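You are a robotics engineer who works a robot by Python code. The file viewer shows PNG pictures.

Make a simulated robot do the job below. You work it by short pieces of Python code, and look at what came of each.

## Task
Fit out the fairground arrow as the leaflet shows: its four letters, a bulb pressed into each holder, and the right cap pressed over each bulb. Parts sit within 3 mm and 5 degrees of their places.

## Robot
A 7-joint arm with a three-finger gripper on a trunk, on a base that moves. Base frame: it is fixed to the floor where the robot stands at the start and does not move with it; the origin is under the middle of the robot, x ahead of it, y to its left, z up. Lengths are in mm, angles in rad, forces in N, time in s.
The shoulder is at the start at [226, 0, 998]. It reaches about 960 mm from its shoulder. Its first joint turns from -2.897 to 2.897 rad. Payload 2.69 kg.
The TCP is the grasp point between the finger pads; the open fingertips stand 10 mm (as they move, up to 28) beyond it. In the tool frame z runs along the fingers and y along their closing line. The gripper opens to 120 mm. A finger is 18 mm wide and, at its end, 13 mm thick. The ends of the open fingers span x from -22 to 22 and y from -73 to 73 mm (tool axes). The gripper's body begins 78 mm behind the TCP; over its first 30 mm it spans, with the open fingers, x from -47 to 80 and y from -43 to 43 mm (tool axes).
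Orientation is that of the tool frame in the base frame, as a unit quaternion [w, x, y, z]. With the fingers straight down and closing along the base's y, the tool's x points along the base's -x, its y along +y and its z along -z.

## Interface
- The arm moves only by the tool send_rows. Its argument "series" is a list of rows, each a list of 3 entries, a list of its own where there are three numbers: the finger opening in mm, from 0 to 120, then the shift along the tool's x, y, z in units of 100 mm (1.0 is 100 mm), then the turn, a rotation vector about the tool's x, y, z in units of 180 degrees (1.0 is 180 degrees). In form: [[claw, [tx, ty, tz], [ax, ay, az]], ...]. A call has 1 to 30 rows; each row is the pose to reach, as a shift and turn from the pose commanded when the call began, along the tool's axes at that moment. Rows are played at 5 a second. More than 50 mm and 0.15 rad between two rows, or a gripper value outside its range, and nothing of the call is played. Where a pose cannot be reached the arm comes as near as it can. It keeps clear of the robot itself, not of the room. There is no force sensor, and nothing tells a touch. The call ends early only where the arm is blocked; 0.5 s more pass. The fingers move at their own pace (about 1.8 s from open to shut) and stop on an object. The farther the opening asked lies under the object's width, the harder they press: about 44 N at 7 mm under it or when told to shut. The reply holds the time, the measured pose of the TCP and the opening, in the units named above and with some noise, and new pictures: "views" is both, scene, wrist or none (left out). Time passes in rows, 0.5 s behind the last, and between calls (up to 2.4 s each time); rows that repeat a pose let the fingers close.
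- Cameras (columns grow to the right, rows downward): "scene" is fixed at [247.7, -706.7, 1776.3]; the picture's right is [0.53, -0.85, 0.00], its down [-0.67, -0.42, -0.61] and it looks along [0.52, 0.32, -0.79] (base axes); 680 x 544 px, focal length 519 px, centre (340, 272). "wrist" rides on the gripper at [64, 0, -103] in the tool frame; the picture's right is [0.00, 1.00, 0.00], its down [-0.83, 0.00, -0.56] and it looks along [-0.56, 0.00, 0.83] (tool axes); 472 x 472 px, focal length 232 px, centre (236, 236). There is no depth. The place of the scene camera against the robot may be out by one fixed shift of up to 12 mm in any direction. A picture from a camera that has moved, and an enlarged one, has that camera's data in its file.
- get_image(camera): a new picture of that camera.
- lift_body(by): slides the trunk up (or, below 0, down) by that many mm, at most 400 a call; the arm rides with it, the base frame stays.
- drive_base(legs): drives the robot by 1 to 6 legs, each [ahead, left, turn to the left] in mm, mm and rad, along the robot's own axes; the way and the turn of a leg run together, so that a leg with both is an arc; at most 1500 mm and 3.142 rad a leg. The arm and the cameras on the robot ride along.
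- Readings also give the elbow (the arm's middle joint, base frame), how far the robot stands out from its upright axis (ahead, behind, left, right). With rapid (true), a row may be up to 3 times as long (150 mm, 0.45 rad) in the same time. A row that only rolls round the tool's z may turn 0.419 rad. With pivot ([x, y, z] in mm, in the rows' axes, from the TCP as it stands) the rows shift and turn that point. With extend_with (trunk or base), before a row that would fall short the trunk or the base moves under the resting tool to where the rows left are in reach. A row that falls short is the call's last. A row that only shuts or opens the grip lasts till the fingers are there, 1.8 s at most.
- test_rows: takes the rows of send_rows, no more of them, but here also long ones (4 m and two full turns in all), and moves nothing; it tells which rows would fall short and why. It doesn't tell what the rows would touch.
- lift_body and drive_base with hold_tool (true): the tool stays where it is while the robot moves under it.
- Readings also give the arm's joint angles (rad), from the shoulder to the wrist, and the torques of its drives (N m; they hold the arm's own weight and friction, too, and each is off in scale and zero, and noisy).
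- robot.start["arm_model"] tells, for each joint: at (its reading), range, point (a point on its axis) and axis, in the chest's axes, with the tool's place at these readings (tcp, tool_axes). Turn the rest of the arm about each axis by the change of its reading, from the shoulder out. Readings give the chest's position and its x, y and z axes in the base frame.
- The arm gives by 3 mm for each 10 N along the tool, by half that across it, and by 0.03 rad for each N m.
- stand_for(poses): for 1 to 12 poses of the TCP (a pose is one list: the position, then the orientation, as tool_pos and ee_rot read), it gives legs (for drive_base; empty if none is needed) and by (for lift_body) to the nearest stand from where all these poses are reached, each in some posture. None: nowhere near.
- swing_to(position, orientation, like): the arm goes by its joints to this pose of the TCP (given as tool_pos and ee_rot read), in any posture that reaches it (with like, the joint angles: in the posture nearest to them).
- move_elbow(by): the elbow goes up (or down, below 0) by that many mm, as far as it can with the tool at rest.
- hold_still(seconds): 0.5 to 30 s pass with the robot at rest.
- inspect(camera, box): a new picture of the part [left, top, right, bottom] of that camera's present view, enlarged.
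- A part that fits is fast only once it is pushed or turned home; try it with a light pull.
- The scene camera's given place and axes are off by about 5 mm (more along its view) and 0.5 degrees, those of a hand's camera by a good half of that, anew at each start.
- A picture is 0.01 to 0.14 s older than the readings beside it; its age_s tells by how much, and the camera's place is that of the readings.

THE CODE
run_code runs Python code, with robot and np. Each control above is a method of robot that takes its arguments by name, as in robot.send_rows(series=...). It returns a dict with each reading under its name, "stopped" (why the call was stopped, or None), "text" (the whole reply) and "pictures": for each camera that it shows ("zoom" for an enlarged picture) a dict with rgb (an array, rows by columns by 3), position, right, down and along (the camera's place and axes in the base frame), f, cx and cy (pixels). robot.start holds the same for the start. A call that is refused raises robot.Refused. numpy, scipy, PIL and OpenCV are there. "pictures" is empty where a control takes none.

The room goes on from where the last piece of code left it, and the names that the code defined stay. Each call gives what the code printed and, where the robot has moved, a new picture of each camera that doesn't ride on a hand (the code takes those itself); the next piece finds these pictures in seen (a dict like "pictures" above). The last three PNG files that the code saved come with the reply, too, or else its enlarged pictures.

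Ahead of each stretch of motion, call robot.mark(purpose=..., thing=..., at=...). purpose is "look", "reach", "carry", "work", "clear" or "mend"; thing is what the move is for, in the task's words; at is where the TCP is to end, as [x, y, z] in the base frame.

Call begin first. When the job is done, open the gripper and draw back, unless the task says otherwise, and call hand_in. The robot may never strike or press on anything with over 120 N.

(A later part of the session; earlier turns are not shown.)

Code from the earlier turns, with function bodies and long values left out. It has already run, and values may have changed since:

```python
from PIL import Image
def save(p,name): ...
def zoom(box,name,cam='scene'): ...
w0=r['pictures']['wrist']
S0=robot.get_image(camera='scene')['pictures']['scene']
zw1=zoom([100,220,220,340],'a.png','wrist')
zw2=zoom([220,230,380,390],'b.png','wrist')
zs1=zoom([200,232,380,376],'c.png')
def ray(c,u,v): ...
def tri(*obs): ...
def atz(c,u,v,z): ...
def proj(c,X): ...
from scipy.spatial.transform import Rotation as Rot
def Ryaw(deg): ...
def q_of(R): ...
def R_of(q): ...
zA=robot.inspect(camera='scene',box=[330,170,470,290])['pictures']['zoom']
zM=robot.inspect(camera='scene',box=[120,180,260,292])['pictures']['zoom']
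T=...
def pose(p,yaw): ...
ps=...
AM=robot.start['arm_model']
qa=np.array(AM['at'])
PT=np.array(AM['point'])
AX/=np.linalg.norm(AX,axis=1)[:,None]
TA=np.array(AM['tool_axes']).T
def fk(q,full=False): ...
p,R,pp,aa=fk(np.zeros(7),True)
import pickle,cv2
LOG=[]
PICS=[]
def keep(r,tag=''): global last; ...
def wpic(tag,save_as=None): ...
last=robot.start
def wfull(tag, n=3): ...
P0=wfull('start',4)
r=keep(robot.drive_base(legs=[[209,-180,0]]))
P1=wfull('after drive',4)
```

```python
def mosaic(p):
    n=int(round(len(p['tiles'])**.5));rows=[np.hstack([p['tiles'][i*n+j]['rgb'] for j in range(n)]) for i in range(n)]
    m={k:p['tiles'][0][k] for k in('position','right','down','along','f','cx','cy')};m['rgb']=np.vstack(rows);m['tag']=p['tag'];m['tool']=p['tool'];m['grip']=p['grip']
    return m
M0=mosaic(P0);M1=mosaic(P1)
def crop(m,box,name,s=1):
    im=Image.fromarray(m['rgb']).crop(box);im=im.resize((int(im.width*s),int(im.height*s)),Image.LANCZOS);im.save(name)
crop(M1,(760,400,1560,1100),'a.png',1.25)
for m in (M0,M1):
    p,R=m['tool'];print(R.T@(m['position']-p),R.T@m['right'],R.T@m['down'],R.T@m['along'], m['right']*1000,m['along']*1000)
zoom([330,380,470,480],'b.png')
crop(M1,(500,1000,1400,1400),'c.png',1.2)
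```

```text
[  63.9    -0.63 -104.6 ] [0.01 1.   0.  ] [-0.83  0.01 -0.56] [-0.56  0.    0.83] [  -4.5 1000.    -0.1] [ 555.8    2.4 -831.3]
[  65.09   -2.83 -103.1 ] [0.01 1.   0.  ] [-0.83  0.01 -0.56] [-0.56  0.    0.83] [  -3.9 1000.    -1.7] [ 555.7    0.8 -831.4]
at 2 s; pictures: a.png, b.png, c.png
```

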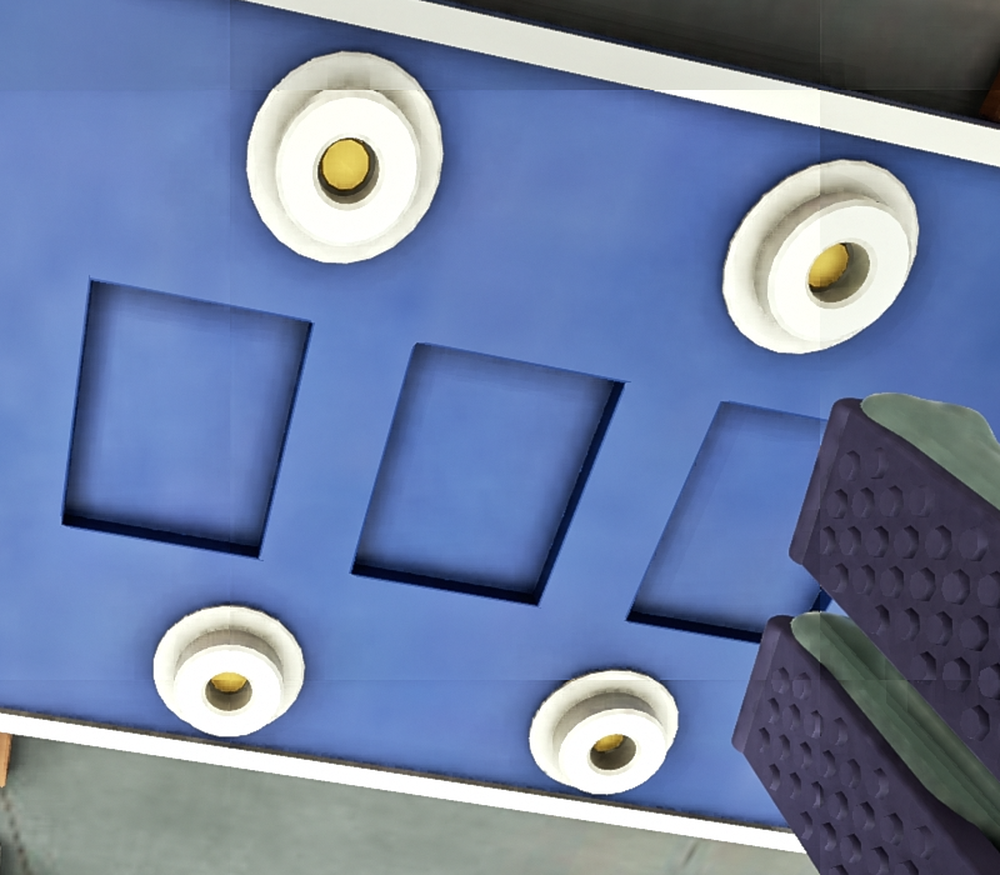

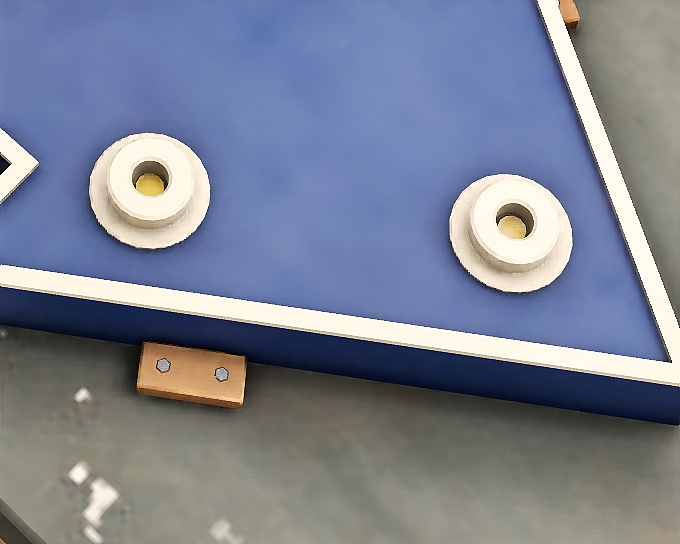

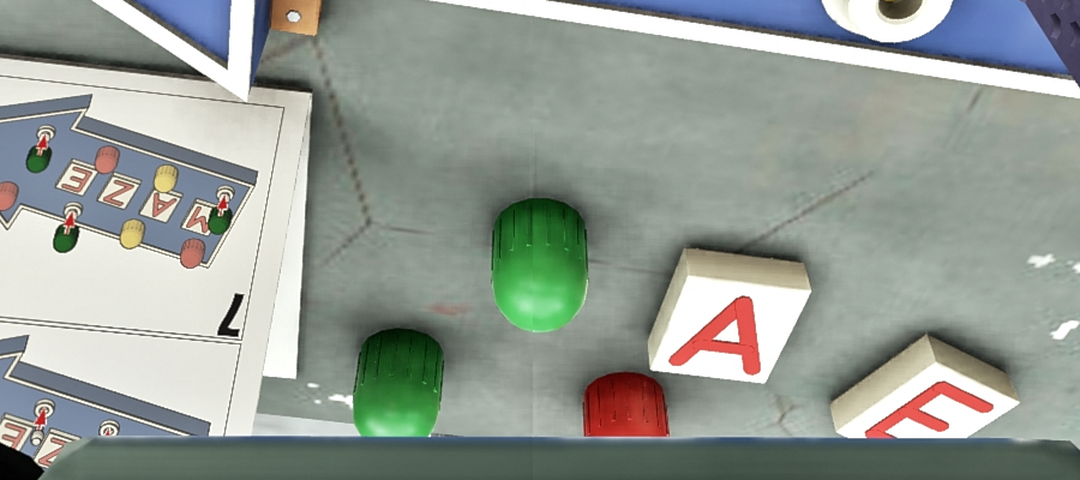

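```python
src=r'''
from scipy.ndimage import map_coordinates,gaussian_filter
from scipy.optimize import least_squares
def chan(m,kind):
    key='_c'+kind
    if key not in m:
        a=m['rgb'].astype(np.float32)
        g={'R':a[...,0],'L':a.mean(2),'B':a[...,2],'G':a[...,1],'W':a.min(2),'logB':60*np.log(a[...,2]+12)}[kind]
        m[key]=gaussian_filter(g,0.7)
    return m[key]
def samp(img,P): return map_coordinates(img,[P[...,1]-.5,P[...,0]-.5],order=1,mode='nearest')
def rgbat(m,P): return np.stack([map_coordinates(m['rgb'][...,k],[P[...,1]-.5,P[...,0]-.5],order=0,mode='nearest') for k in range(3)],-1).astype(float)
def edges(m,cam,X,N,kind,sign,w,thr=6):
    # X model points, N outward normals (3D); sign +1: gets brighter along N; w search half width (mm)
    P=proj(cam,X);Q=proj(cam,X+N*1.0)-P;s=np.linalg.norm(Q,axis=1);n=Q/s[:,None]
    W=max(3,float(np.median(s))*w);t=np.arange(-W,W+.01,.25)
    G=P[:,None]+n[:,None]*t[None,:,None];v=samp(chan(m,kind),G)
    g=(v[:,4:]-v[:,:-4]);g=g*sign if sign else np.abs(g);tt=t[2:-2]
    i=g.argmax(1);gm=g.max(1);H,Wd=m['rgb'].shape[:2]
    ok=(gm>thr)&(i>1)&(i<len(tt)-2)&(P[:,0]>W)&(P[:,1]>W)&(P[:,0]<Wd-W)&(P[:,1]<H-W)&(((X-cam['position'])@cam['along'])>20)
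    o=np.zeros(len(P))
    for k in range(len(P)):
        a,b=max(0,i[k]-4),min(len(tt),i[k]+5);ww=np.clip(g[k,a:b]-.5*gm[k],0,None)+1e-9;o[k]=(ww*tt[a:b]).sum()/ww.sum()
    return P+n*o[:,None],n,ok
def back(cam,P,z):
    d=cam['along']+np.outer((P[:,0]-cam['cx'])/cam['f'],cam['right'])+np.outer((P[:,1]-cam['cy'])/cam['f'],cam['down'])
    return cam['position']+d*((z-cam['position'][2])/d[:,2])[:,None]
def isblue(c): return (c[...,2]>c[...,0]*1.35+12)&(c[...,2]>c[...,1]*1.12)&(c[...,1]>c[...,0]*1.08)
def iswhite(c): return (c.min(-1)>150)&(c.max(-1)-c.min(-1)<55)
def circ(c,r,z,n=48):
    a=np.arange(n)*2*np.pi/n;N=np.c_[np.cos(a),np.sin(a),0*a];return np.array([c[0],c[1],z])+r*N,N
def camof(m,pos=None,Rm=None):
    c={k:m[k] for k in('position','right','down','along','f','cx','cy')}
    if pos is not None: c['position']=pos;c['right'],c['down'],c['along']=Rm.T
    return c
def camR(m):
    U,_,V=np.linalg.svd(np.c_[m['right'],m['down'],m['along']]);return U@V
def rv(v): return Rot.from_rotvec(v).as_matrix()
def draw(m,P,name,box=None,s=1,P2=None):
    im=m['rgb'].copy()
    if box is None: box=(0,0,im.shape[1],im.shape[0])
    box=[int(b) for b in box]
    im=np.array(Image.fromarray(im).crop(box).resize((int((box[2]-box[0])*s),int((box[3]-box[1])*s)),Image.LANCZOS))
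    for Q,col in((P,(255,0,255)),(P2,(0,255,255))):
        if Q is None: continue
        for u,v in np.array(Q).reshape(-1,2):
            if np.isfinite(u) and abs(u)<1e4 and abs(v)<1e4: cv2.circle(im,(int(((u-box[0])*s-.5)*16),int(((v-box[1])*s-.5)*16)),20,col,-1,cv2.LINE_AA,4)
    Image.fromarray(im).save(name)
'''
exec(src)
# first guesses by the two wrist views
c1={'B1':(896,345),'B2':(714,308),'B3':(518.5,268),'B4':(286,205),'TP':(101,316),'T4':(293,456),'T3':(471,476),'T2':(625,501)}
c0={'B1':(zw2,184,171),'T1':(zw2,122,315),'B2':(zw1,449,230),'B3':(zw1,159,191),'T2':(zw1,408,434),'T3':(zw1,170,406)}
for k in c1:
    o=(M1,c1[k][0]*2,c1[k][1]*2)
    if k in c0: print(k,tri(o,c0[k]))
    else: print(k,atz(*o,850))
f=lambda u,v:(M1,760+u/1.25,400+v/1.25)
print(tri(f(90,277),(zw1,44,219)),tri(f(313,322),(zw1,177,236)),tri(f(260,558),(zw1,180,335)),tri(f(61,524),(zw1,60,321)))
```

```text
B1 (array([ 659.32, -164.32,  869.82]), [0.7, 0.7])
B2 (array([ 638.52, -282.41,  867.78]), [1.5, 1.5])
B3 (array([ 616.24, -401.56,  869.06]), [1.15, 1.15])
B4 [ 586.03 -535.04  850.  ]
TP [ 648.68 -667.95  850.  ]
T4 [ 754.24 -566.5   850.  ]
T3 (array([ 760.6 , -428.43,  868.42]), [1.06, 1.06])
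T2 (array([ 782.66, -309.81,  869.05]), [0.73, 0.73])
(array([ 643.57, -462.88,  857.15]), [1.34, 1.34]) (array([ 654.87, -406.66,  855.87]), [1.21, 1.21]) (array([ 722.8 , -419.38,  855.53]), [0.73, 0.73]) (array([ 712.42, -475.81,  855.66]), [1.15, 1.15])
at 2 s; pictures: none, as the robot has not moved
```

```python
src2=r'''
HN=['T1','T2','T3','T4','TP','B1','B2','B3','B4'];PN='MAZE'
def pack(B): return np.r_[np.ravel([B[k] for k in HN]),np.ravel([B['p'+k] for k in PN]),[B[k] for k in SC]]
SC=['zb','ht','rh','rf','tf','ang','pw','ph']
def unpack(x):
    B={k:x[2*i:2*i+2] for i,k in enumerate(HN)}
    for i,k in enumerate(PN):B['p'+k]=x[18+2*i:20+2*i]
    for i,k in enumerate(SC):B[k]=x[26+i]
    return B
def axes(ang): a=np.radians(ang);return np.array([np.cos(a),np.sin(a),0]),np.array([np.sin(a),-np.cos(a),0])  # up, right
def side(c,ang,w,h,j):
    up,rt=axes(ang);n=[up,rt,-up,-rt][j];t=[rt,up,rt,up][j];return np.array([c[0],c[1],0])+n*([h,w][j%2]/2),n,t,[w,h][j%2]
def extract(m,cam,B,w=1.5,holes=HN,pock=PN):
    O=[]
    for k in HN:
        X,N=circ(B[k],B['rf'],B['zb'],48);far=((X-cam['position'])*N).sum(1)>0;X[far,2]+=B['tf']
        P,n,ok=edges(m,cam,X,N,'R',-1,w,15)
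        ok&=isblue(rgbat(m,P+n*3))&iswhite(rgbat(m,P-n*3))
        Y=back(cam,proj(cam,X),B['zb']+B['ht']);ok&=np.linalg.norm(Y[:,:2]-B[k],axis=1)>18
        Y=back(cam,proj(cam,X),B['zb']+B['ht']/2);ok&=np.linalg.norm(Y[:,:2]-B[k],axis=1)>18
        if ok.sum()>8:O.append(('fl',k,P[ok],far[ok]))
        if k in holes and ok.sum()>4:
            X,N=circ(B[k],B['rh'],B['zb']+B['ht'],32);P,n,ok=edges(m,cam,X,N,'B',1,w,15)
            ok&=iswhite(rgbat(m,P+n*4))&(rgbat(m,P+n*4).min(1)>200)
            if ok.sum()>16:O.append(('ho',k,P[ok],None))
    for k in pock:
        for j in range(4):
            c,n0,t,L=side(B['p'+k],B['ang'],B['pw'],B['ph'],j);c=c+[0,0,B['zb']]
            X=c+np.outer(np.linspace(-.42,.42,14)*L,t);N=np.tile(n0,(14,1))
            P,n,ok=edges(m,cam,X,N,'logB',1,w,5);ok&=isblue(rgbat(m,P+n*4))
            vis=(c-cam['position'])@n0>25
            if ok.sum()>5 and vis:O.append(('po',(k,j),P[ok],None))
    return O
def resid(O,cam,B):
    out=[]
    for ty,k,P,far in O:
        if ty=='fl': X=back(cam,P,B['zb']+B['tf']*far);d=np.linalg.norm(X[:,:2]-B[k],axis=1)-B['rf']
        elif ty=='ho': X=back(cam,P,B['zb']+B['ht']);d=np.linalg.norm(X[:,:2]-B[k],axis=1)-B['rh']
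        else:
            c,n0,t,L=side(B['p'+k[0]],B['ang'],B['pw'],B['ph'],k[1]);X=back(cam,P,B['zb']);d=(X-c)@n0
        out.append(d*cam['f']/np.linalg.norm(X-cam['position'],axis=1))
    return np.concatenate(out) if out else np.zeros(0)
def modelpts(B):
    L=[circ(B[k],B['rf'],B['zb'],24)[0] for k in HN]+[circ(B[k],B['rh'],B['zb']+B['ht'],12)[0] for k in HN]
    for k in PN:
        for j in range(4):
            c,n0,t,Ln=side(B['p'+k],B['ang'],B['pw'],B['ph'],j);L.append(c+[0,0,B['zb']]+np.outer(np.linspace(-.5,.5,6)*Ln,t))
    return np.vstack(L)
'''
exec(src2)
B={'B1':[659.3,-164.3],'B2':[638.5,-282.4],'B3':[616.2,-401.6],'T3':[760.6,-428.4],'T2':[782.7,-309.8],'zb':856,'ht':13,'rh':7,'rf':22,'tf':1.5,'ang':-10.6,'pw':57.5,'ph':69.5}
for k in('B4','TP','T4'):B[k]=atz(M1,c1[k][0]*2,c1[k][1]*2,869)[:2]
B['T1']=atz(*c0['T1'],869)[:2]
up,rt=axes(-10.6)
for i,k in enumerate(PN):B['p'+k]=np.array([683.4,-441.2])-rt[:2]*(3-i)*83.5
B=unpack(pack(B));print(B)
draw(M1,proj(M1,modelpts(B)),'a.png',(0,0,1888,1200),.6)
draw(M0,proj(M0,modelpts(B)),'b.png',(0,800,1400,1400),.8)
```

```text
{'T1': array([ 805.46, -190.75]), 'T2': array([ 782.7, -309.8]), 'T3': array([ 760.6, -428.4]), 'T4': array([ 742.43, -557.88]), 'TP': array([ 643.47, -652.98]), 'B1': array([ 659.3, -164.3]), 'B2': array([ 638.5, -282.4]), 'B3': array([ 616.2, -401.6]), 'B4': array([ 584.74, -528.38]), 'pM': array([ 729.48, -194.97]), 'pA': array([ 714.12, -277.05]), 'pZ': array([ 698.76, -359.12]), 'pE': array([ 683.4, -441.2]), 'zb': np.float64(856.0), 'ht': np.float64(13.0), 'rh': np.float64(7.0), 'rf': np.float64(22.0), 'tf': np.float64(1.5), 'ang': np.float64(-10.6), 'pw': np.float64(57.5), 'ph': np.float64(69.5)}
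at 2 s; pictures: a.png, b.png
```

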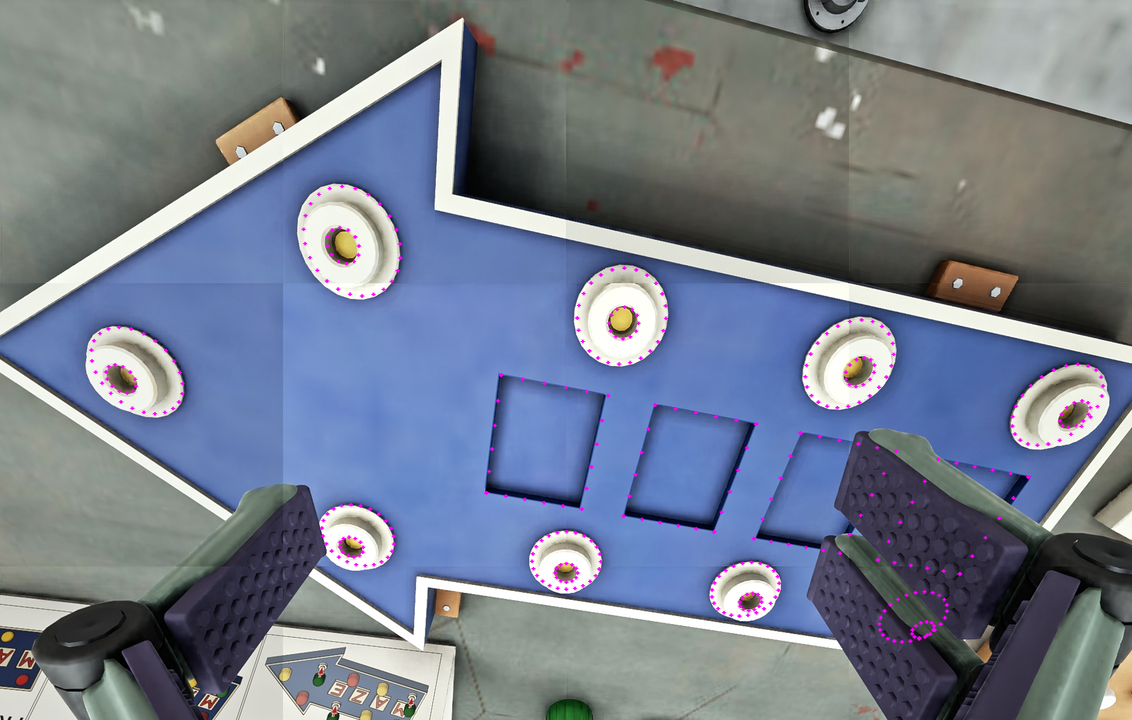

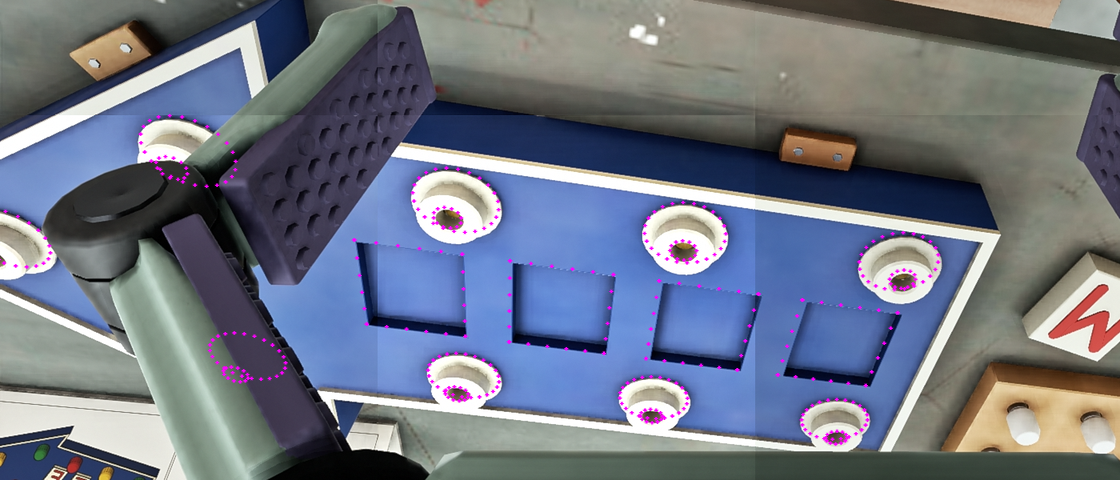

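```python
src3=r'''
th=np.arctan2(.5558,.8313)
Hn_p=np.array([64,0,-103.]);Hn_R=np.c_[[0,1,0],[-np.cos(th),0,-np.sin(th)],[-np.sin(th),0,np.cos(th)]]
CAL={'H':np.zeros(6),'G':np.zeros(6),'S':np.zeros(6)}
def toolof(m,d=None):
    d=m.get('d',np.zeros(6)) if d is None else d
    return m['tool'][0]+d[:3],rv(d[3:]*1e-3)@m['tool'][1]
def mount(h): return Hn_p+h[:3],rv(h[3:]*1e-3)@Hn_R
def wcam(m,d=None,h=None):
    p,R=toolof(m,d);hp,hR=mount(CAL['H'] if h is None else h);return camof(m,p+R@hp,R@hR)
def scam(m,s=None):
    s=CAL['S'] if s is None else s
    return camof(m,m['position']+s[:3],rv(s[3:]*1e-3)@camR(m))
def tcam(m):
    hp,hR=mount(CAL['H']);return camof(m,hp,hR)
def given_res(m,d,g):
    p,R=toolof(m,d);gp,gR=mount(g)
    return np.r_[(p+R@gp-m['position'])/SP,Rot.from_matrix(R@gR@camR(m).T).as_rotvec()*1e3/SR]
SP,SR=.9,1.3
def soft(r,s=.8): return np.sign(r)*np.sqrt(2*s*s*np.log1p((r/s)**2)/2)
def BA(WP,SPs,verbose=True):
    global B
    nb=len(pack(B))
    x0=np.r_[pack(B),CAL['H'],CAL['G'],CAL['S'],np.ravel([m.get('d',np.zeros(6)) for m in WP])]
    def f(x):
        b=unpack(x[:nb]);h,g,s=x[nb:nb+6],x[nb+6:nb+12],x[nb+12:nb+18];D=x[nb+18:].reshape(-1,6)
        r=[h/[2.5,2.5,2.5,5,5,5],g/[5,5,5,10,10,10],s/[12,12,12,9,9,9],(x[:nb]-x0[:nb])/30]
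        for m,d in zip(WP,D): r+=[d/[SP,SP,SP,SR,SR,SR],given_res(m,d,g),soft(resid(m['O'],wcam(m,d,h),b))/1.0]
        for m in SPs: r.append(soft(resid(m['O'],scam(m,s),b))/1.0)
        return np.concatenate(r)
    res=least_squares(f,x0,x_scale=1.0,max_nfev=25);x=res.x
    B=unpack(x[:nb]);CAL['H'],CAL['G'],CAL['S']=x[nb:nb+6],x[nb+6:nb+12],x[nb+12:nb+18]
    for m,d in zip(WP,x[nb+18:].reshape(-1,6)):m['d']=d
    sd=np.sqrt(np.diag(np.linalg.inv(res.jac.T@res.jac)))
    if verbose:
        print({k:np.round(v,2).tolist() for k,v in B.items()});print('H',CAL['H'],'+-',sd[nb:nb+6]);print('G',CAL['G']);print('S',CAL['S'],'sd zb',sd[26].round(2),'sd xy',sd[:2])
        for m in WP: r=resid(m['O'],wcam(m),B);print(m['tag'],len(r),'mad px',np.median(np.abs(r)).round(2) if len(r) else None,m['d'])
        for m in SPs: r=resid(m['O'],scam(m),B);print('scene',len(r),np.median(np.abs(r)).round(2))
'''
exec(src3)
zs2=robot.inspect(camera='scene',box=[310,320,490,464])['pictures']['zoom']
sp={'B1':(127,238),'T1':(316,94),'B2':(270.5,362),'B3':(428,497),'T2':(459,202),'T3':(616,322)}
res=least_squares(lambda s:np.r_[np.ravel([proj(scam(zs1,s),np.r_[B[k],869])-v for k,v in sp.items()]),s/[12,12,12,9,9,9]],np.zeros(6));CAL['S']=res.x;print(res.x,res.fun)
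WP=[M0,M1];SPs=[zs1,zs2]
for w in (2.5,1.2,.8):
    for m in WP:m['O']=extract(m,wcam(m),B,w)
    for m in SPs:m['O']=extract(m,scam(m),B,w)
    BA(WP,SPs,w==.8)
draw(M1,np.vstack([o[2] for o in M1['O']]),'a.png',(0,200,1888,1100),.7)
draw(zs1,np.vstack([o[2] for o in zs1['O']]),'b.png',s=1.5)
```

```text
[-10.91   0.28   5.52   5.54  -5.81   7.02] [-0.16  1.78  0.18 -1.8  -0.03 -1.12  0.29  0.03  0.15  0.68 -0.46  0.39 -0.91  0.02  0.46  0.62 -0.65  0.78]
{'T1': [805.51, -191.84], 'T2': [783.12, -309.78], 'T3': [760.76, -427.67], 'T4': [743.44, -556.71], 'TP': [644.33, -649.89], 'B1': [662.05, -164.65], 'B2': [639.65, -282.58], 'B3': [617.3, -400.47], 'B4': [586.21, -526.87], 'pM': [728.44, -192.92], 'pA': [714.6, -275.39], 'pZ': [698.9, -358.04], 'pE': [683.38, -440.18], 'zb': 859.43, 'ht': 10.99, 'rh': 6.95, 'rf': 22.91, 'tf': 0.39, 'ang': -10.76, 'pw': 55.36, 'ph': 68.26}
H [-0.28 -0.18 -0.18  1.82 -2.73 -2.34] +- [2.36 2.35 2.44 1.02 1.19 2.73]
G [ 0.49 -1.66 -0.82  0.83  0.15 -6.02]
S [-6.18  3.9  -4.02  8.   -7.95  5.92] sd zb 2.73 sd xy [2.75 2.63]
start 485 mad px 0.19 [ 0.44  0.7   0.57  0.02 -0.2   0.21]
after drive 583 mad px 0.11 [-0.42 -0.77 -0.52 -0.14  0.03  0.06]
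scene 500 0.17
scene 312 0.14
at 2 s; pictures: a.png, b.png
```

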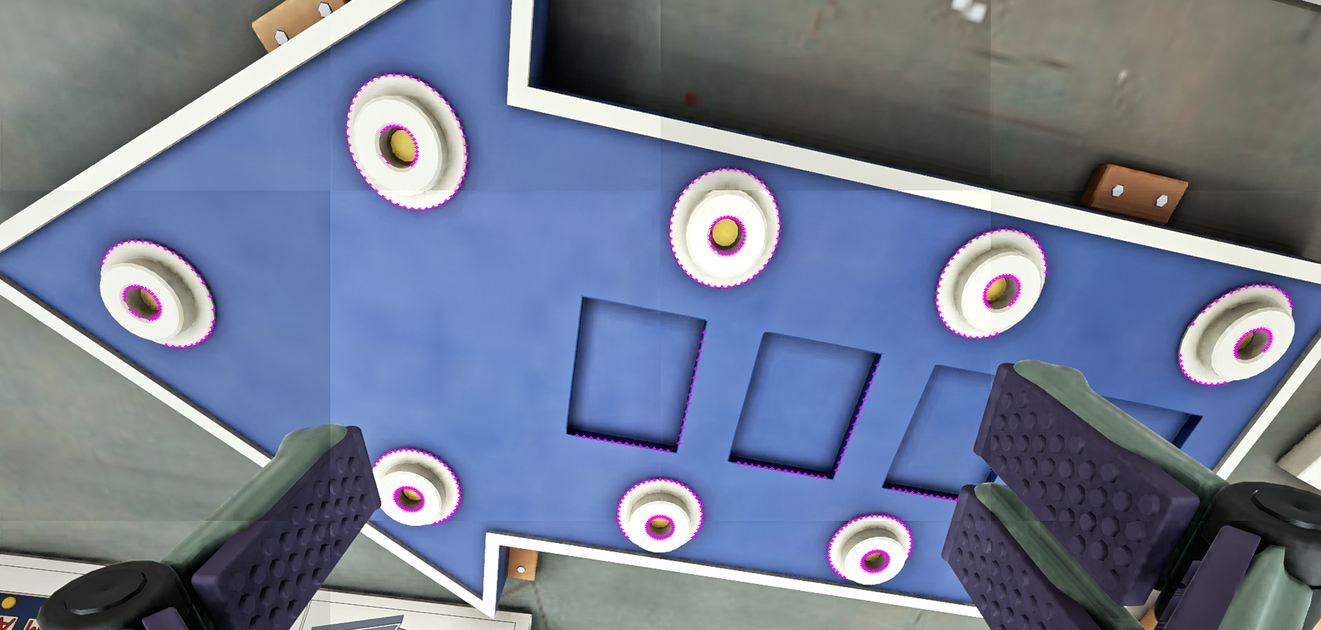

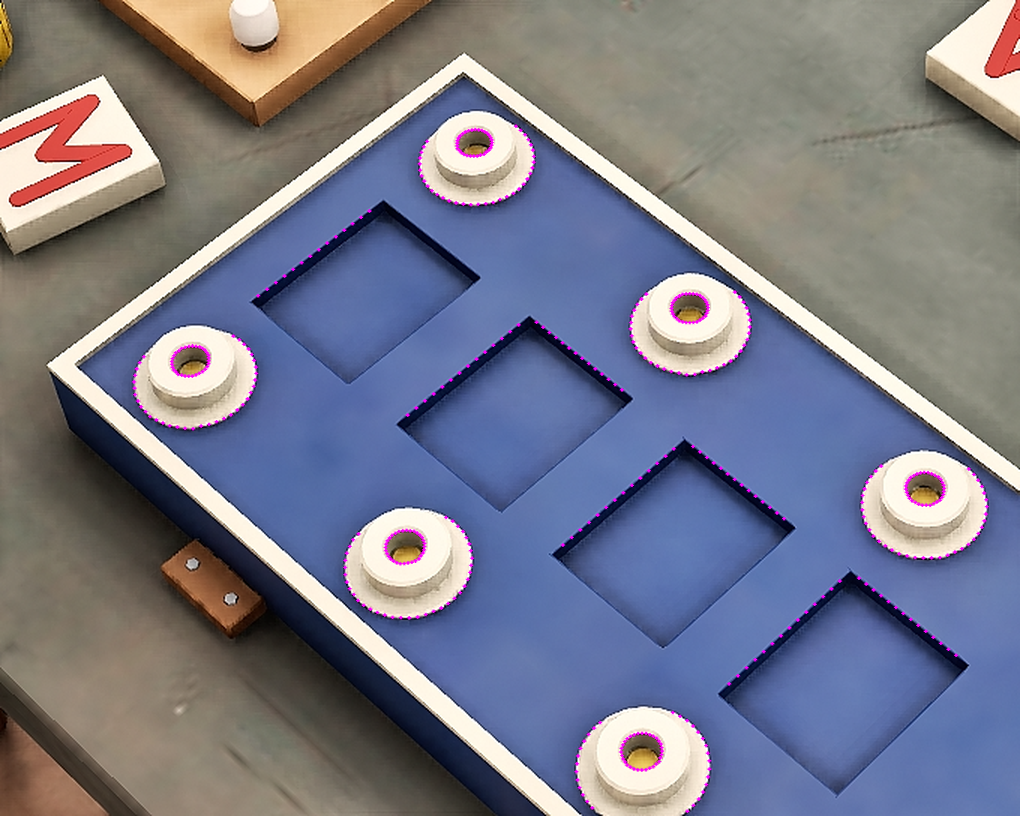

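```python
src2=src2.replace("SC=['zb','ht','rh','rf','tf','ang','pw','ph']","SC=['zb','ht','rh','rf','tf','ang','pw','ph','zp']").replace("X=back(cam,P,B['zb']);d=(X-c)@n0","X=back(cam,P,B['zb']+B['zp']);d=(X-c)@n0").replace("c=c+[0,0,B['zb']]","c=c+[0,0,B['zb']+B['zp']]").replace("vis=(c-cam['position'])@n0>25","vis=True").replace("'logB',1,w,5","'logB',1,w,3")
B['zp']=0.;exec(src2)
B['pw']=57;B['ph']=69
for w in (2.0,1.0,.7):
    for m in WP:m['O']=extract(m,wcam(m),B,w)
    for m in SPs:m['O']=extract(m,scam(m),B,w)
    BA(WP,SPs,w==.7)
draw(M1,np.vstack([o[2] for o in M1['O']]),'a.png',(780,580,1320,920),2)
w2=wcam(M0);k=944/47.2
def z2(u,v): return (camof(zw2,w2['position'],np.c_[w2['right'],w2['down'],w2['along']]),u,v)
sM=scam(zM);sA=scam(zA);s1=scam(zs1)
print('M TL',tri((sM,477,319),z2(362,244)),'TR',tri((sM,526,392),z2(299,221)),'TRb',tri((sM,530,410),z2(293,205)),'BR',tri((sM,396,454),z2(361,159)),'BRb',tri((sM,401,471),z2(356,144)))
print('board corner',tri((s1,32,244),z2(273,125)),tri((s1,47,285),z2(255,80)))
g=lambda u,v:(wcam(M1),500+u/1.2,1000+v/1.2)
print('A',tri((sA,174,324),g(810,291)),tri((sA,255,375),g(688,278)),tri((sA,337,308),g(648,371)),tri((sA,258,254),g(766,383)),'bot',tri((sA,252,396),g(686,248)),tri((sA,174,341),g(804,262)))
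zg=zoom([315,270,395,350],'b.png')
crop(M1,(300,650,1888,1450),'c.png',.8)
```

```text
{'T1': [805.51, -192.0], 'T2': [783.14, -309.9], 'T3': [760.79, -427.8], 'T4': [743.48, -556.86], 'TP': [644.33, -650.07], 'B1': [662.06, -164.77], 'B2': [639.66, -282.68], 'B3': [617.31, -400.57], 'B4': [586.21, -526.99], 'pM': [730.97, -193.08], 'pA': [715.27, -275.63], 'pZ': [699.6, -358.2], 'pE': [684.0, -440.72], 'zb': 859.38, 'ht': 10.97, 'rh': 6.95, 'rf': 22.93, 'tf': 0.33, 'ang': -10.75, 'pw': 57.15, 'ph': 69.27, 'zp': -2.34}
H [-0.29 -0.2  -0.17  1.99 -2.65 -2.23] +- [2.35 2.35 2.44 1.01 1.18 2.73]
G [ 0.49 -1.66 -0.82  0.82  0.15 -6.02]
S [-6.24  4.41 -3.68  7.35 -7.86  5.66] sd zb 2.72 sd xy [2.72 2.63]
start 603 mad px 0.18 [ 0.43  0.69  0.58  0.13 -0.17  0.18]
after drive 674 mad px 0.12 [-0.41 -0.77 -0.53 -0.26  0.    0.08]
scene 626 0.16
scene 353 0.15
M TL (array([773.08, -17.89, 834.79]), [0.12, 0.12]) TR (array([751.3 , -66.94, 832.33]), [0.03, 0.03]) TRb (array([750.98, -66.85, 818.42]), [0.32, 0.32]) BR (array([688.79, -39.74, 833.19]), [0.23, 0.23]) BRb (array([689.55, -37.68, 818.28]), [0.66, 0.66])
board corner (array([ 637.08, -112.91,  857.28]), [0.39, 0.39]) (array([ 637.49, -112.92,  815.24]), [0.28, 0.28])
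A (array([ 968.99, -305.59,  835.91]), [0.23, 0.23]) (array([ 961.11, -359.5 ,  835.63]), [0.48, 0.48]) (array([1023.23, -373.87,  838.27]), [0.05, 0.05]) (array([1039.3 , -316.67,  833.34]), [0.26, 0.26]) bot (array([ 960.32, -358.98,  819.53]), [0.06, 0.06]) (array([ 973.87, -303.52,  816.1 ]), [0.31, 0.31])
at 2 s; pictures: a.png, b.png, c.png
```

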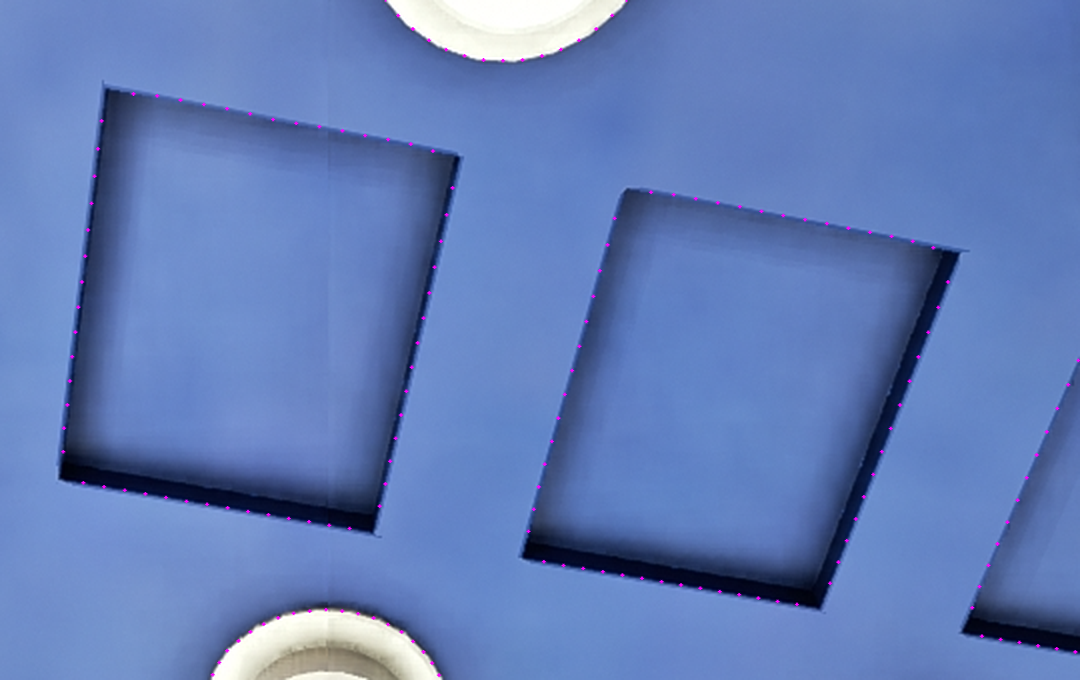

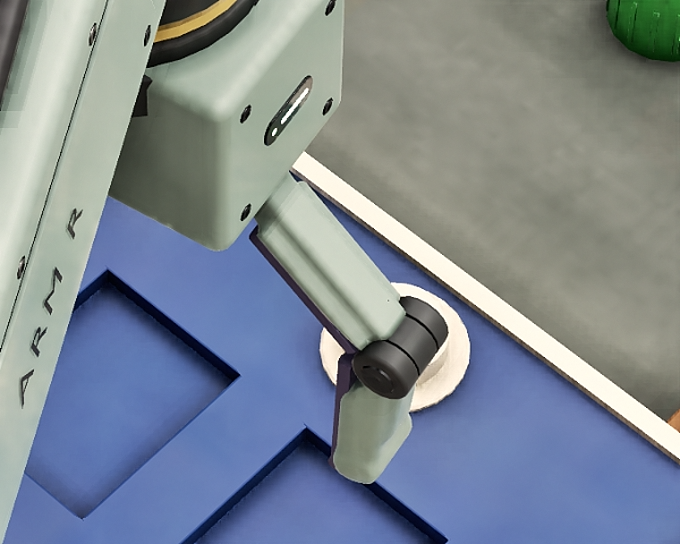

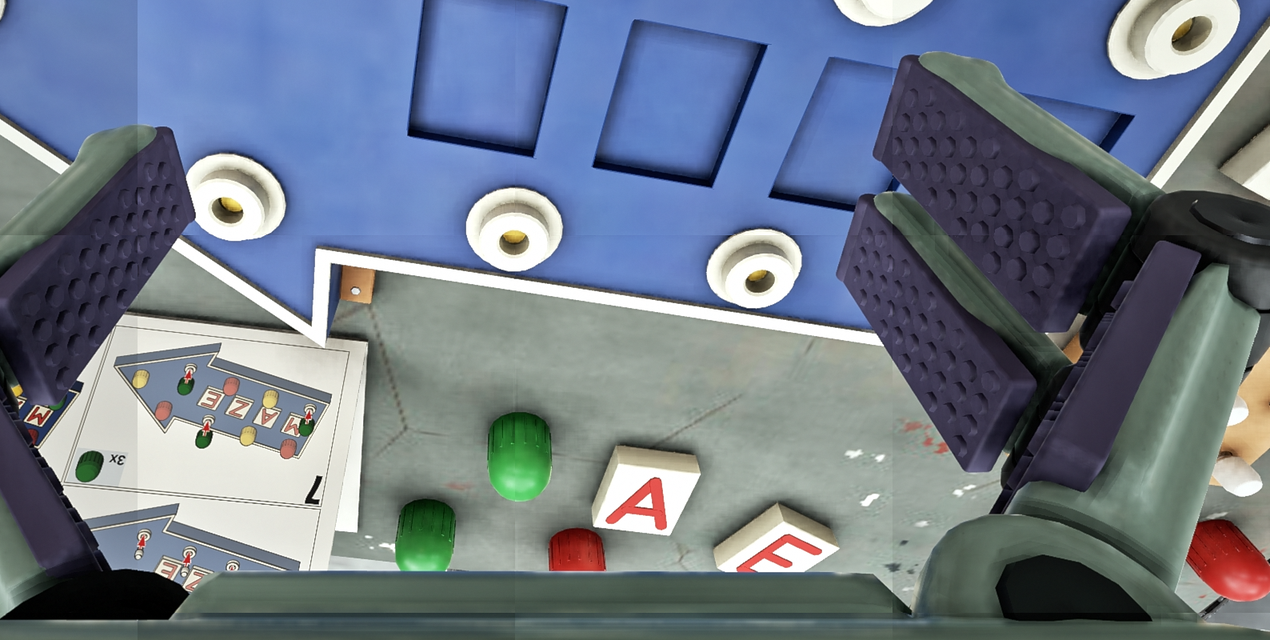

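```python
def aty(c,u,v,y):
    p,d=ray(c,u,v);return p+d*(y-p[1])/d[1]
tc=tcam(M1)
for n,(u,v),y in [('th+',(168,128),-60),('th-',(194,218),-60),('f1+',(905,57),60),('f1-',(874,155),60),('f2+',(862,197),60),('f2-',(838,277),60),('f1 root',(1130,210),60),('f1 root-',(1065,332),60),('th root',(52,405),-60)]:
    print(n,aty(tc,300+u/.8,650+v/.8,y))
TILE={}
for k,(c,P) in T.items():
    X=np.array([atz(scam(c),u,v,833) for u,v in P]);upv=X[0]+X[1]-X[2]-X[3];TILE[k]=(X.mean(0)[:2],np.degrees(np.arctan2(upv[1],upv[0])));print(k,TILE[k],[round(np.linalg.norm(X[i]-X[(i+1)%4]),1) for i in range(4)])
src4=r'''
from scipy.interpolate import CubicSpline
from scipy.spatial.transform import Slerp
CMD={}
def rows_for(poses,grips,base=None):
    p0,Rc=(CMD['p'],CMD['R']) if base is None else base
    return [[float(g),(Rc.T@(p-p0)/100).tolist(),(Rot.from_matrix(Rc.T@R).as_rotvec()/np.pi).tolist()] for (p,R),g in zip(poses,grips)]
def yaw_of(R): return np.degrees(np.arctan2(-R[1,0],-R[0,0]))
def RY(yaw,lean=(0,0)): return rv(np.radians([lean[0],lean[1],0]))@Ryaw(yaw)
def path(way,step=42,rot=.135,rad=35,ease=True):
    # way: list of (xyz,yaw,lean); corners rounded; begins at the commanded pose
    W=[np.r_[CMD['p'],CMD['yaw'],CMD['lean']]]+[np.r_[w[0],w[1],w[2] if len(w)>2 else CMD['tilt']] for w in way]
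    D=[W[0]];cur=W[0]
    for i in range(1,len(W)):
        if i<len(W)-1:
            a,b=W[i-1]-W[i],W[i+1]-W[i];la,lb=np.linalg.norm(a[:3])+1e-6,np.linalg.norm(b[:3])+1e-6
            A=W[i]+a*min(rad/la,.5);C=W[i]+b*min(rad/lb,.5)
            D+=list(np.linspace(cur,A,40)[1:]);D+=[(1-t)**2*A+2*t*(1-t)*W[i]+t*t*C for t in np.linspace(0,1,20)[1:]];cur=C
        else: D+=list(np.linspace(cur,W[i],40)[1:])
    D=np.array(D);d=np.diff(D,axis=0)
    c=np.maximum(np.linalg.norm(d[:,:3],axis=1)/step,np.radians(np.linalg.norm(d[:,3:],axis=1))/rot)+1e-9;s=np.r_[0,np.cumsum(c)]
    L=s[-1]
    if ease and L>1.5:
        n=int(np.ceil(L+1.3));v=np.ones(n);v[0]=.6;v[-1]=.35;v[-2]=min(v[-2],.75)
    else: n=max(1,int(np.ceil(L)));v=np.ones(n)
    t=np.cumsum(v)/v.sum()*L
    return np.array([np.interp(t,s,D[:,k]) for k in range(6)]).T
def toposes(Q): return [(q[:3],RY(q[3],q[4:6])) for q in Q]
def gripseq(n,g,g_at=0):
    return [CMD['g'] if i<g_at else g for i in range(n)]
def test(way,**k):
    Q=path(way,**k);r=robot.test_rows(series=rows_for(toposes(Q),[CMD['g']]*len(Q)));print(len(Q),r['text']);return r
def play(Q,G,tag='',**kw):
    assert len(Q)<=30,len(Q)
    r=robot.send_rows(series=rows_for(toposes(Q),G),**kw)
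    q=Q[-1];CMD.update(p=q[:3].copy(),yaw=q[3],lean=q[4:6].copy(),R=RY(q[3],q[4:6]),g=G[-1])
    keep(r,tag);e=np.array(r['tool_pos'])-CMD['p'];er=Rot.from_matrix(R_of(r['ee_rot'])@CMD['R'].T).as_rotvec()*1e3
    print('   err',e,'mrad',er,'rows',len(Q));LOG[-1]['cmd']=(CMD['p'].copy(),CMD['R'].copy())
    if r['stopped'] or 'short' in r['text']: print(r['text']);raise RuntimeError('stopped')
    return r
def go(way,g=None,g_at=0,tag='',hold=0,**k):
    Q=path(way,**k)
    if hold:Q=np.vstack([Q]+[Q[-1:]]*hold)
    return play(Q,gripseq(len(Q),CMD['g'] if g is None else g,g_at),tag)
def grip(g,tag='grip'):
    return play(np.array([np.r_[CMD['p'],CMD['yaw'],CMD['lean']]]),[g],tag)
def look(tag,name=None,n=4):
    m=mosaic(wfull(tag,n));m['cmd']=(CMD['p'].copy(),CMD['R'].copy());m['J']=last['joint angles'];PICS.pop()
    if name: crop(m,(0,0,1888,1400),name,.6)
    return m
'''
exec(src4)
p,R=toolof(M1);print(p,yaw_of(R))
CMD.update(p=p.copy(),yaw=-0.1,lean=np.zeros(2),tilt=np.zeros(2),R=Ryaw(-0.1),g=120)
test([([730,-35,930],-25),([730,-35,850],-25)])
r=test([([720,-270,1000],-11),([715,-275,890],-11)])
r=test([([640,-283,980],-11),([640,-283,900],-11)])
r=test([([1060,-245,900],55),([1060,-245,850],55)])
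print(r.keys())
```

```text
th+ [  7.75 -60.    12.77]
th- [-10.7  -60.    12.91]
f1+ [22.71 60.    7.55]
f1- [ 5.52 60.    7.84]
f2+ [-2.54 60.    7.57]
f2- [-19.81  60.     7.39]
f1 root [ 25.37  60.   -41.4 ]
f1 root- [  9.76  60.   -41.6 ]
th root [ -8.05 -60.   -36.07]
M (array([731.61, -27.96]), np.float64(-24.493577554553795)) [np.float64(55.6), np.float64(68.0), np.float64(57.2), np.float64(67.9)]
Z (array([821.38, 150.56]), np.float64(-18.2112950626256)) [np.float64(58.3), np.float64(67.2), np.float64(58.1), np.float64(67.5)]
A (array([1000.49, -337.73]), np.float64(168.63203253071626)) [np.float64(54.5), np.float64(65.7), np.float64(56.4), np.float64(69.3)]
E (array([1066.55, -234.53]), np.float64(145.70190959655415)) [np.float64(54.3), np.float64(67.2), np.float64(55.2), np.float64(68.3)]
[ 630.09 -426.77 1050.07] -0.11001816292073173
14 every row is in reach
9 every row is in reach
7 would fall short: row 7 (row 7: joint 4 at its end (1 is at the shoulder); short by 5.0 mm and 0.0 rad; the last pose is in reach with the trunk moved by -50.0 mm; with extend_with the robot looks for a place from which the rows are in reach)
14 every row is in reach
dict_keys(['stopped', 'text', 'every row is in reach', 'pictures'])
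at 2 s; pictures: scene
```

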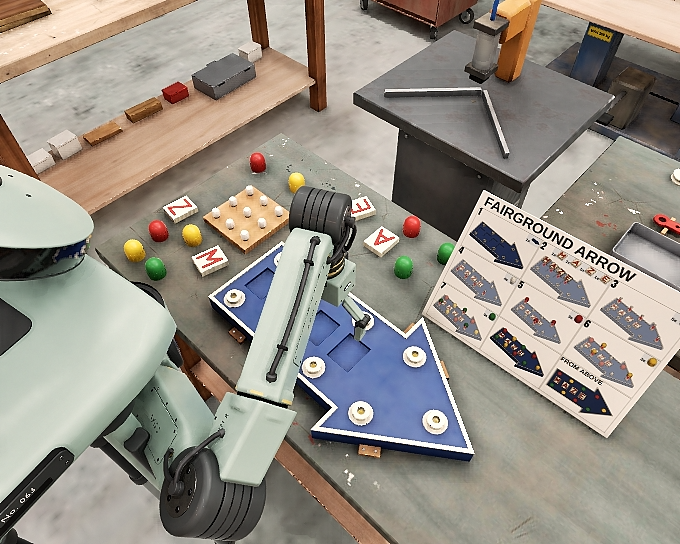

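```python
w1=wcam(M1);X=atz(w1,780+300/2,580+519.5/2,857);p,d=ray(w1,780+302/2,580+501/2);upv,rtv=axes(B['ang']);print('pocket floor',p+d*((X-p)@upv)/(d@upv))
robot.mark(purpose='reach',thing='letter M',at=[731.6,-28,852.5])
r=keep(robot.lift_body(by=-55));CMD['p'][2]-=55;print(np.array(r['tool_pos'])-CMD['p'],r['stands out'])
go([([725,-60,945],-24.5),([731.6,-28,900],-24.5)],g=76,tag='preM')
M2=look('preM','a.png')
```

```text
pocket floor [ 720.64 -432.2   849.64]
 stop None t 3.6 pos [629.4, -427.8, 995.8] q [0.0, 0.001, 1.0, 0.0] grip 119.9 
   J [2.046, 1.916, -0.904, 2.073, 2.234, -1.925, 0.272] elbow [304.4, -486.7, 1084.6] chest [330.5, -182.2, 942.5] 
   tq [1.22, 12.26, 6.52, -4.09, -0.3, -0.03, 0.14]
[-0.69 -1.03  0.73] [472.0, 306.0, 306.0, 381.0]
preM stop None t 6.3 pos [731.0, -28.5, 899.9] q [0.0, 0.212, 0.977, -0.001] grip 75.9 
   J [0.756, 1.944, -1.159, 2.203, 2.112, -1.656, 1.974] elbow [690.6, -383.2, 1088.4] chest [330.4, -182.5, 940.7] 
   tq [1.76, 11.97, 8.18, -3.62, -0.34, -0.02, 0.09]
   err [-0.6 -0.5 -0.1] mrad [-1.95  0.42  0.25] rows 12
at 6 s; pictures: scene, a.png
```

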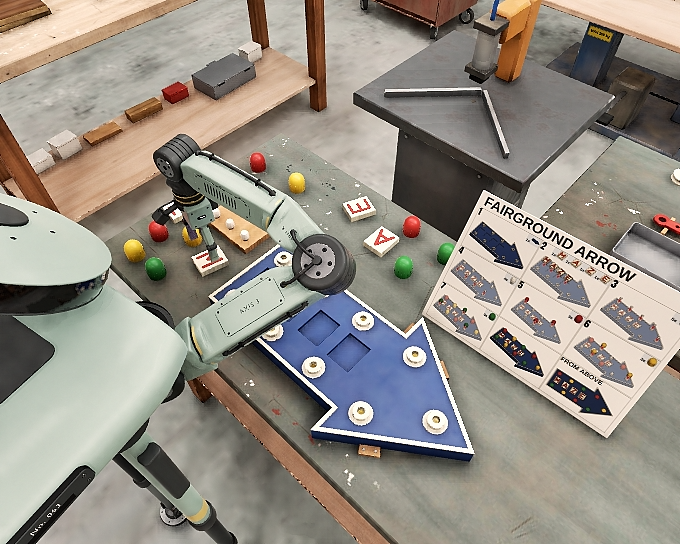

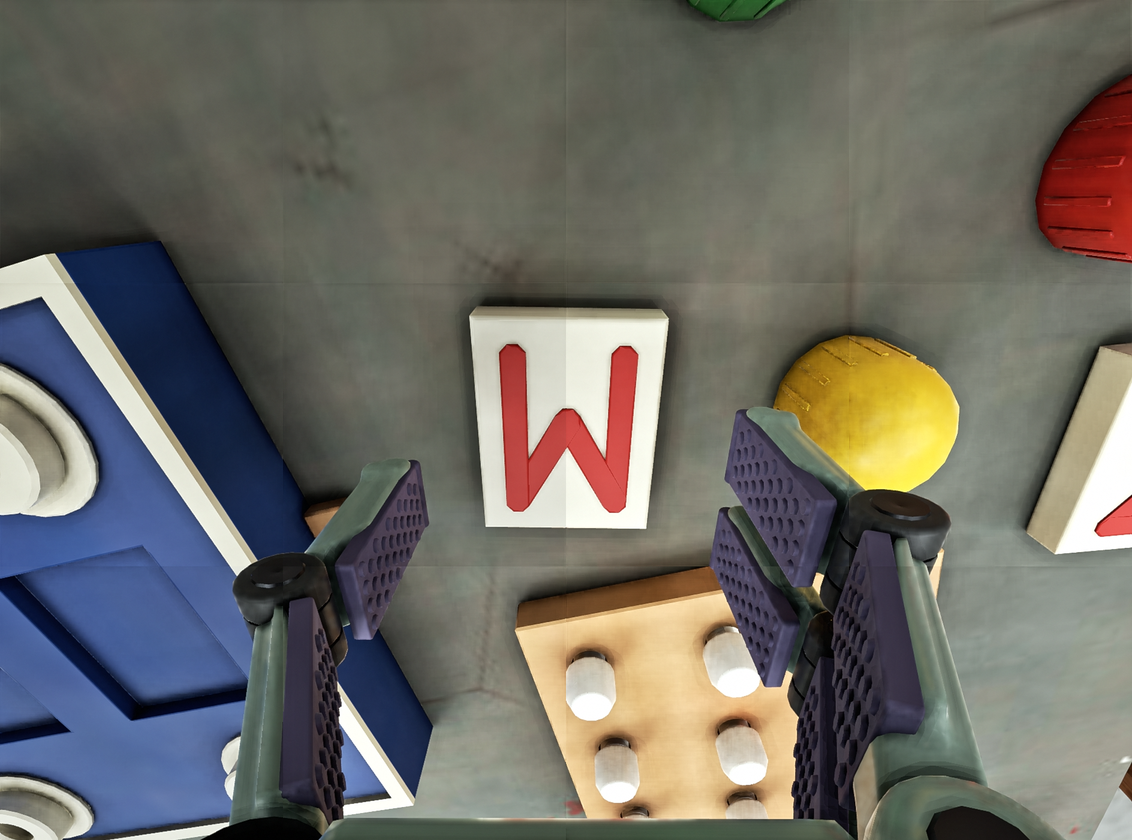

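```python
src5=r'''
def tile_obs(m,cam,t,w=1.5):
    # t: x,y,ang,ztop,w,h,thick ; silhouette edges only
    O=[]
    for j in range(4):
        c,n0,tv,L=side(t[:2],t[2],t[4],t[5],j);near=(c-cam['position'])@n0<0
        for low in ([True,False] if near else [False]):
            if near and not low and abs((c-cam['position'])@n0)<35: continue
            z=t[3]-(t[6] if low else 0);X=c+[0,0,z]+np.outer(np.linspace(-.42,.42,20)*L,tv);N=np.tile(n0,(20,1))
            P,n,ok=edges(m,cam,X,N,'R',-1,w,7)
            ci=rgbat(m,P-n*3);ok&=(ci[:,0]>=ci[:,2]-3)&(ci[:,0]>(75 if low else 150))&(ci[:,1]>ci[:,0]*.8)
            if ok.sum()>3:O.append((j,low,P[ok]))
    return O
def tile_res(O,cam,t):
    out=[]
    for j,low,P in O:
        c,n0,tv,L=side(t[:2],t[2],t[4],t[5],j);X=back(cam,P,t[3]-(t[6] if low else 0));out.append(((X-c)@n0)*cam['f']/np.linalg.norm(X-cam['position'],axis=1))
    return np.concatenate(out)
def fit_tile(views,t,sig,ws=(3,1.5,.8)):
    t0=np.array(t,float);t=t0.copy()
    for w in ws:
        OO=[tile_obs(m,c,t,w) for m,c in views]
        t=least_squares(lambda x:np.r_[np.concatenate([soft(tile_res(O,c,x),1.0) for O,(m,c) in zip(OO,views)]),(x-t0)/sig],t).x
    print('tile',t,[( [(o[0],int(o[1]),len(o[2])) for o in O],np.median(np.abs(tile_res(O,c,t))).round(2)) for O,(m,c) in zip(OO,views)])
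    return t,OO
'''
exec(src5)
WP.append(M2)
for w in (2.5,1.0,.7):
    M2['O']=extract(M2,wcam(M2),B,w);BA(WP,SPs,w==.7)
tM,OO=fit_tile([(M2,wcam(M2)),(zM,scam(zM)),(M0,wcam(M0))],[731.6,-28,-24.5,833,56,68,16],np.array([20,20,10,10,3,3,3]))
draw(M2,np.vstack([o[2] for o in OO[0]]+[o[2] for o in M2['O']]),'a.png',(0,400,1500,1400),.8)
tc=tcam(M2)
for n,(u,v),y in [('th+',(419,461),-38),('th-',(429,525),-38),('f1+',(738,411),38),('f1-',(725,478),38),('f2+',(720,509),38),('f2-',(711,565),38)]:
    print(n,aty(tc,u/.6,v/.6,y))
```

```text
{'T1': [805.48, -191.45], 'T2': [783.14, -309.33], 'T3': [760.83, -427.16], 'T4': [743.56, -556.13], 'TP': [644.53, -649.3], 'B1': [662.09, -164.3], 'B2': [639.74, -282.18], 'B3': [617.44, -400.01], 'B4': [586.41, -526.36], 'pM': [730.95, -192.6], 'pA': [715.28, -275.1], 'pZ': [699.65, -357.64], 'pE': [684.08, -440.1], 'zb': 859.62, 'ht': 10.96, 'rh': 6.94, 'rf': 22.92, 'tf': 0.31, 'ang': -10.74, 'pw': 57.16, 'ph': 69.18, 'zp': -2.3}
H [-0.62  0.19 -0.2   1.19 -2.95 -2.74] +- [1.96 1.91 2.44 0.9  1.03 2.17]
G [ 0.21 -1.51 -0.95  0.18 -0.4  -6.01]
S [-5.76  4.66 -4.28  7.76 -7.94  6.12] sd zb 2.56 sd xy [1.72 1.73]
start 603 mad px 0.19 [ 0.25  0.52  0.65 -0.48  0.15  0.18]
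after drive 674 mad px 0.12 [-0.6  -0.74 -0.53 -0.81  0.33 -0.03]
preM 68 mad px 0.26 [ 0.47  0.01 -0.06  0.82 -1.11  0.15]
scene 626 0.16
scene 353 0.15
tile [731.34 -27.81 -25.12 834.91  56.03  68.05  15.16] [([(0, 0, 20), (1, 0, 20), (2, 1, 20), (3, 0, 20)], np.float64(0.21)), ([(0, 0, 20), (1, 1, 20), (1, 0, 20), (2, 1, 19), (2, 0, 20), (3, 0, 20)], np.float64(0.18)), ([(0, 0, 20), (1, 1, 20), (1, 0, 20), (2, 1, 20), (2, 0, 20), (3, 0, 20)], np.float64(0.22))]
th+ [  5.5  -38.    31.53]
th- [-13.56 -38.    31.59]
f1+ [23.46 38.   17.7 ]
f1- [ 6.98 38.   18.54]
f2+ [-1.14 38.   18.17]
f2- [-17.21  38.    17.42]
at 6 s; pictures: a.png
```

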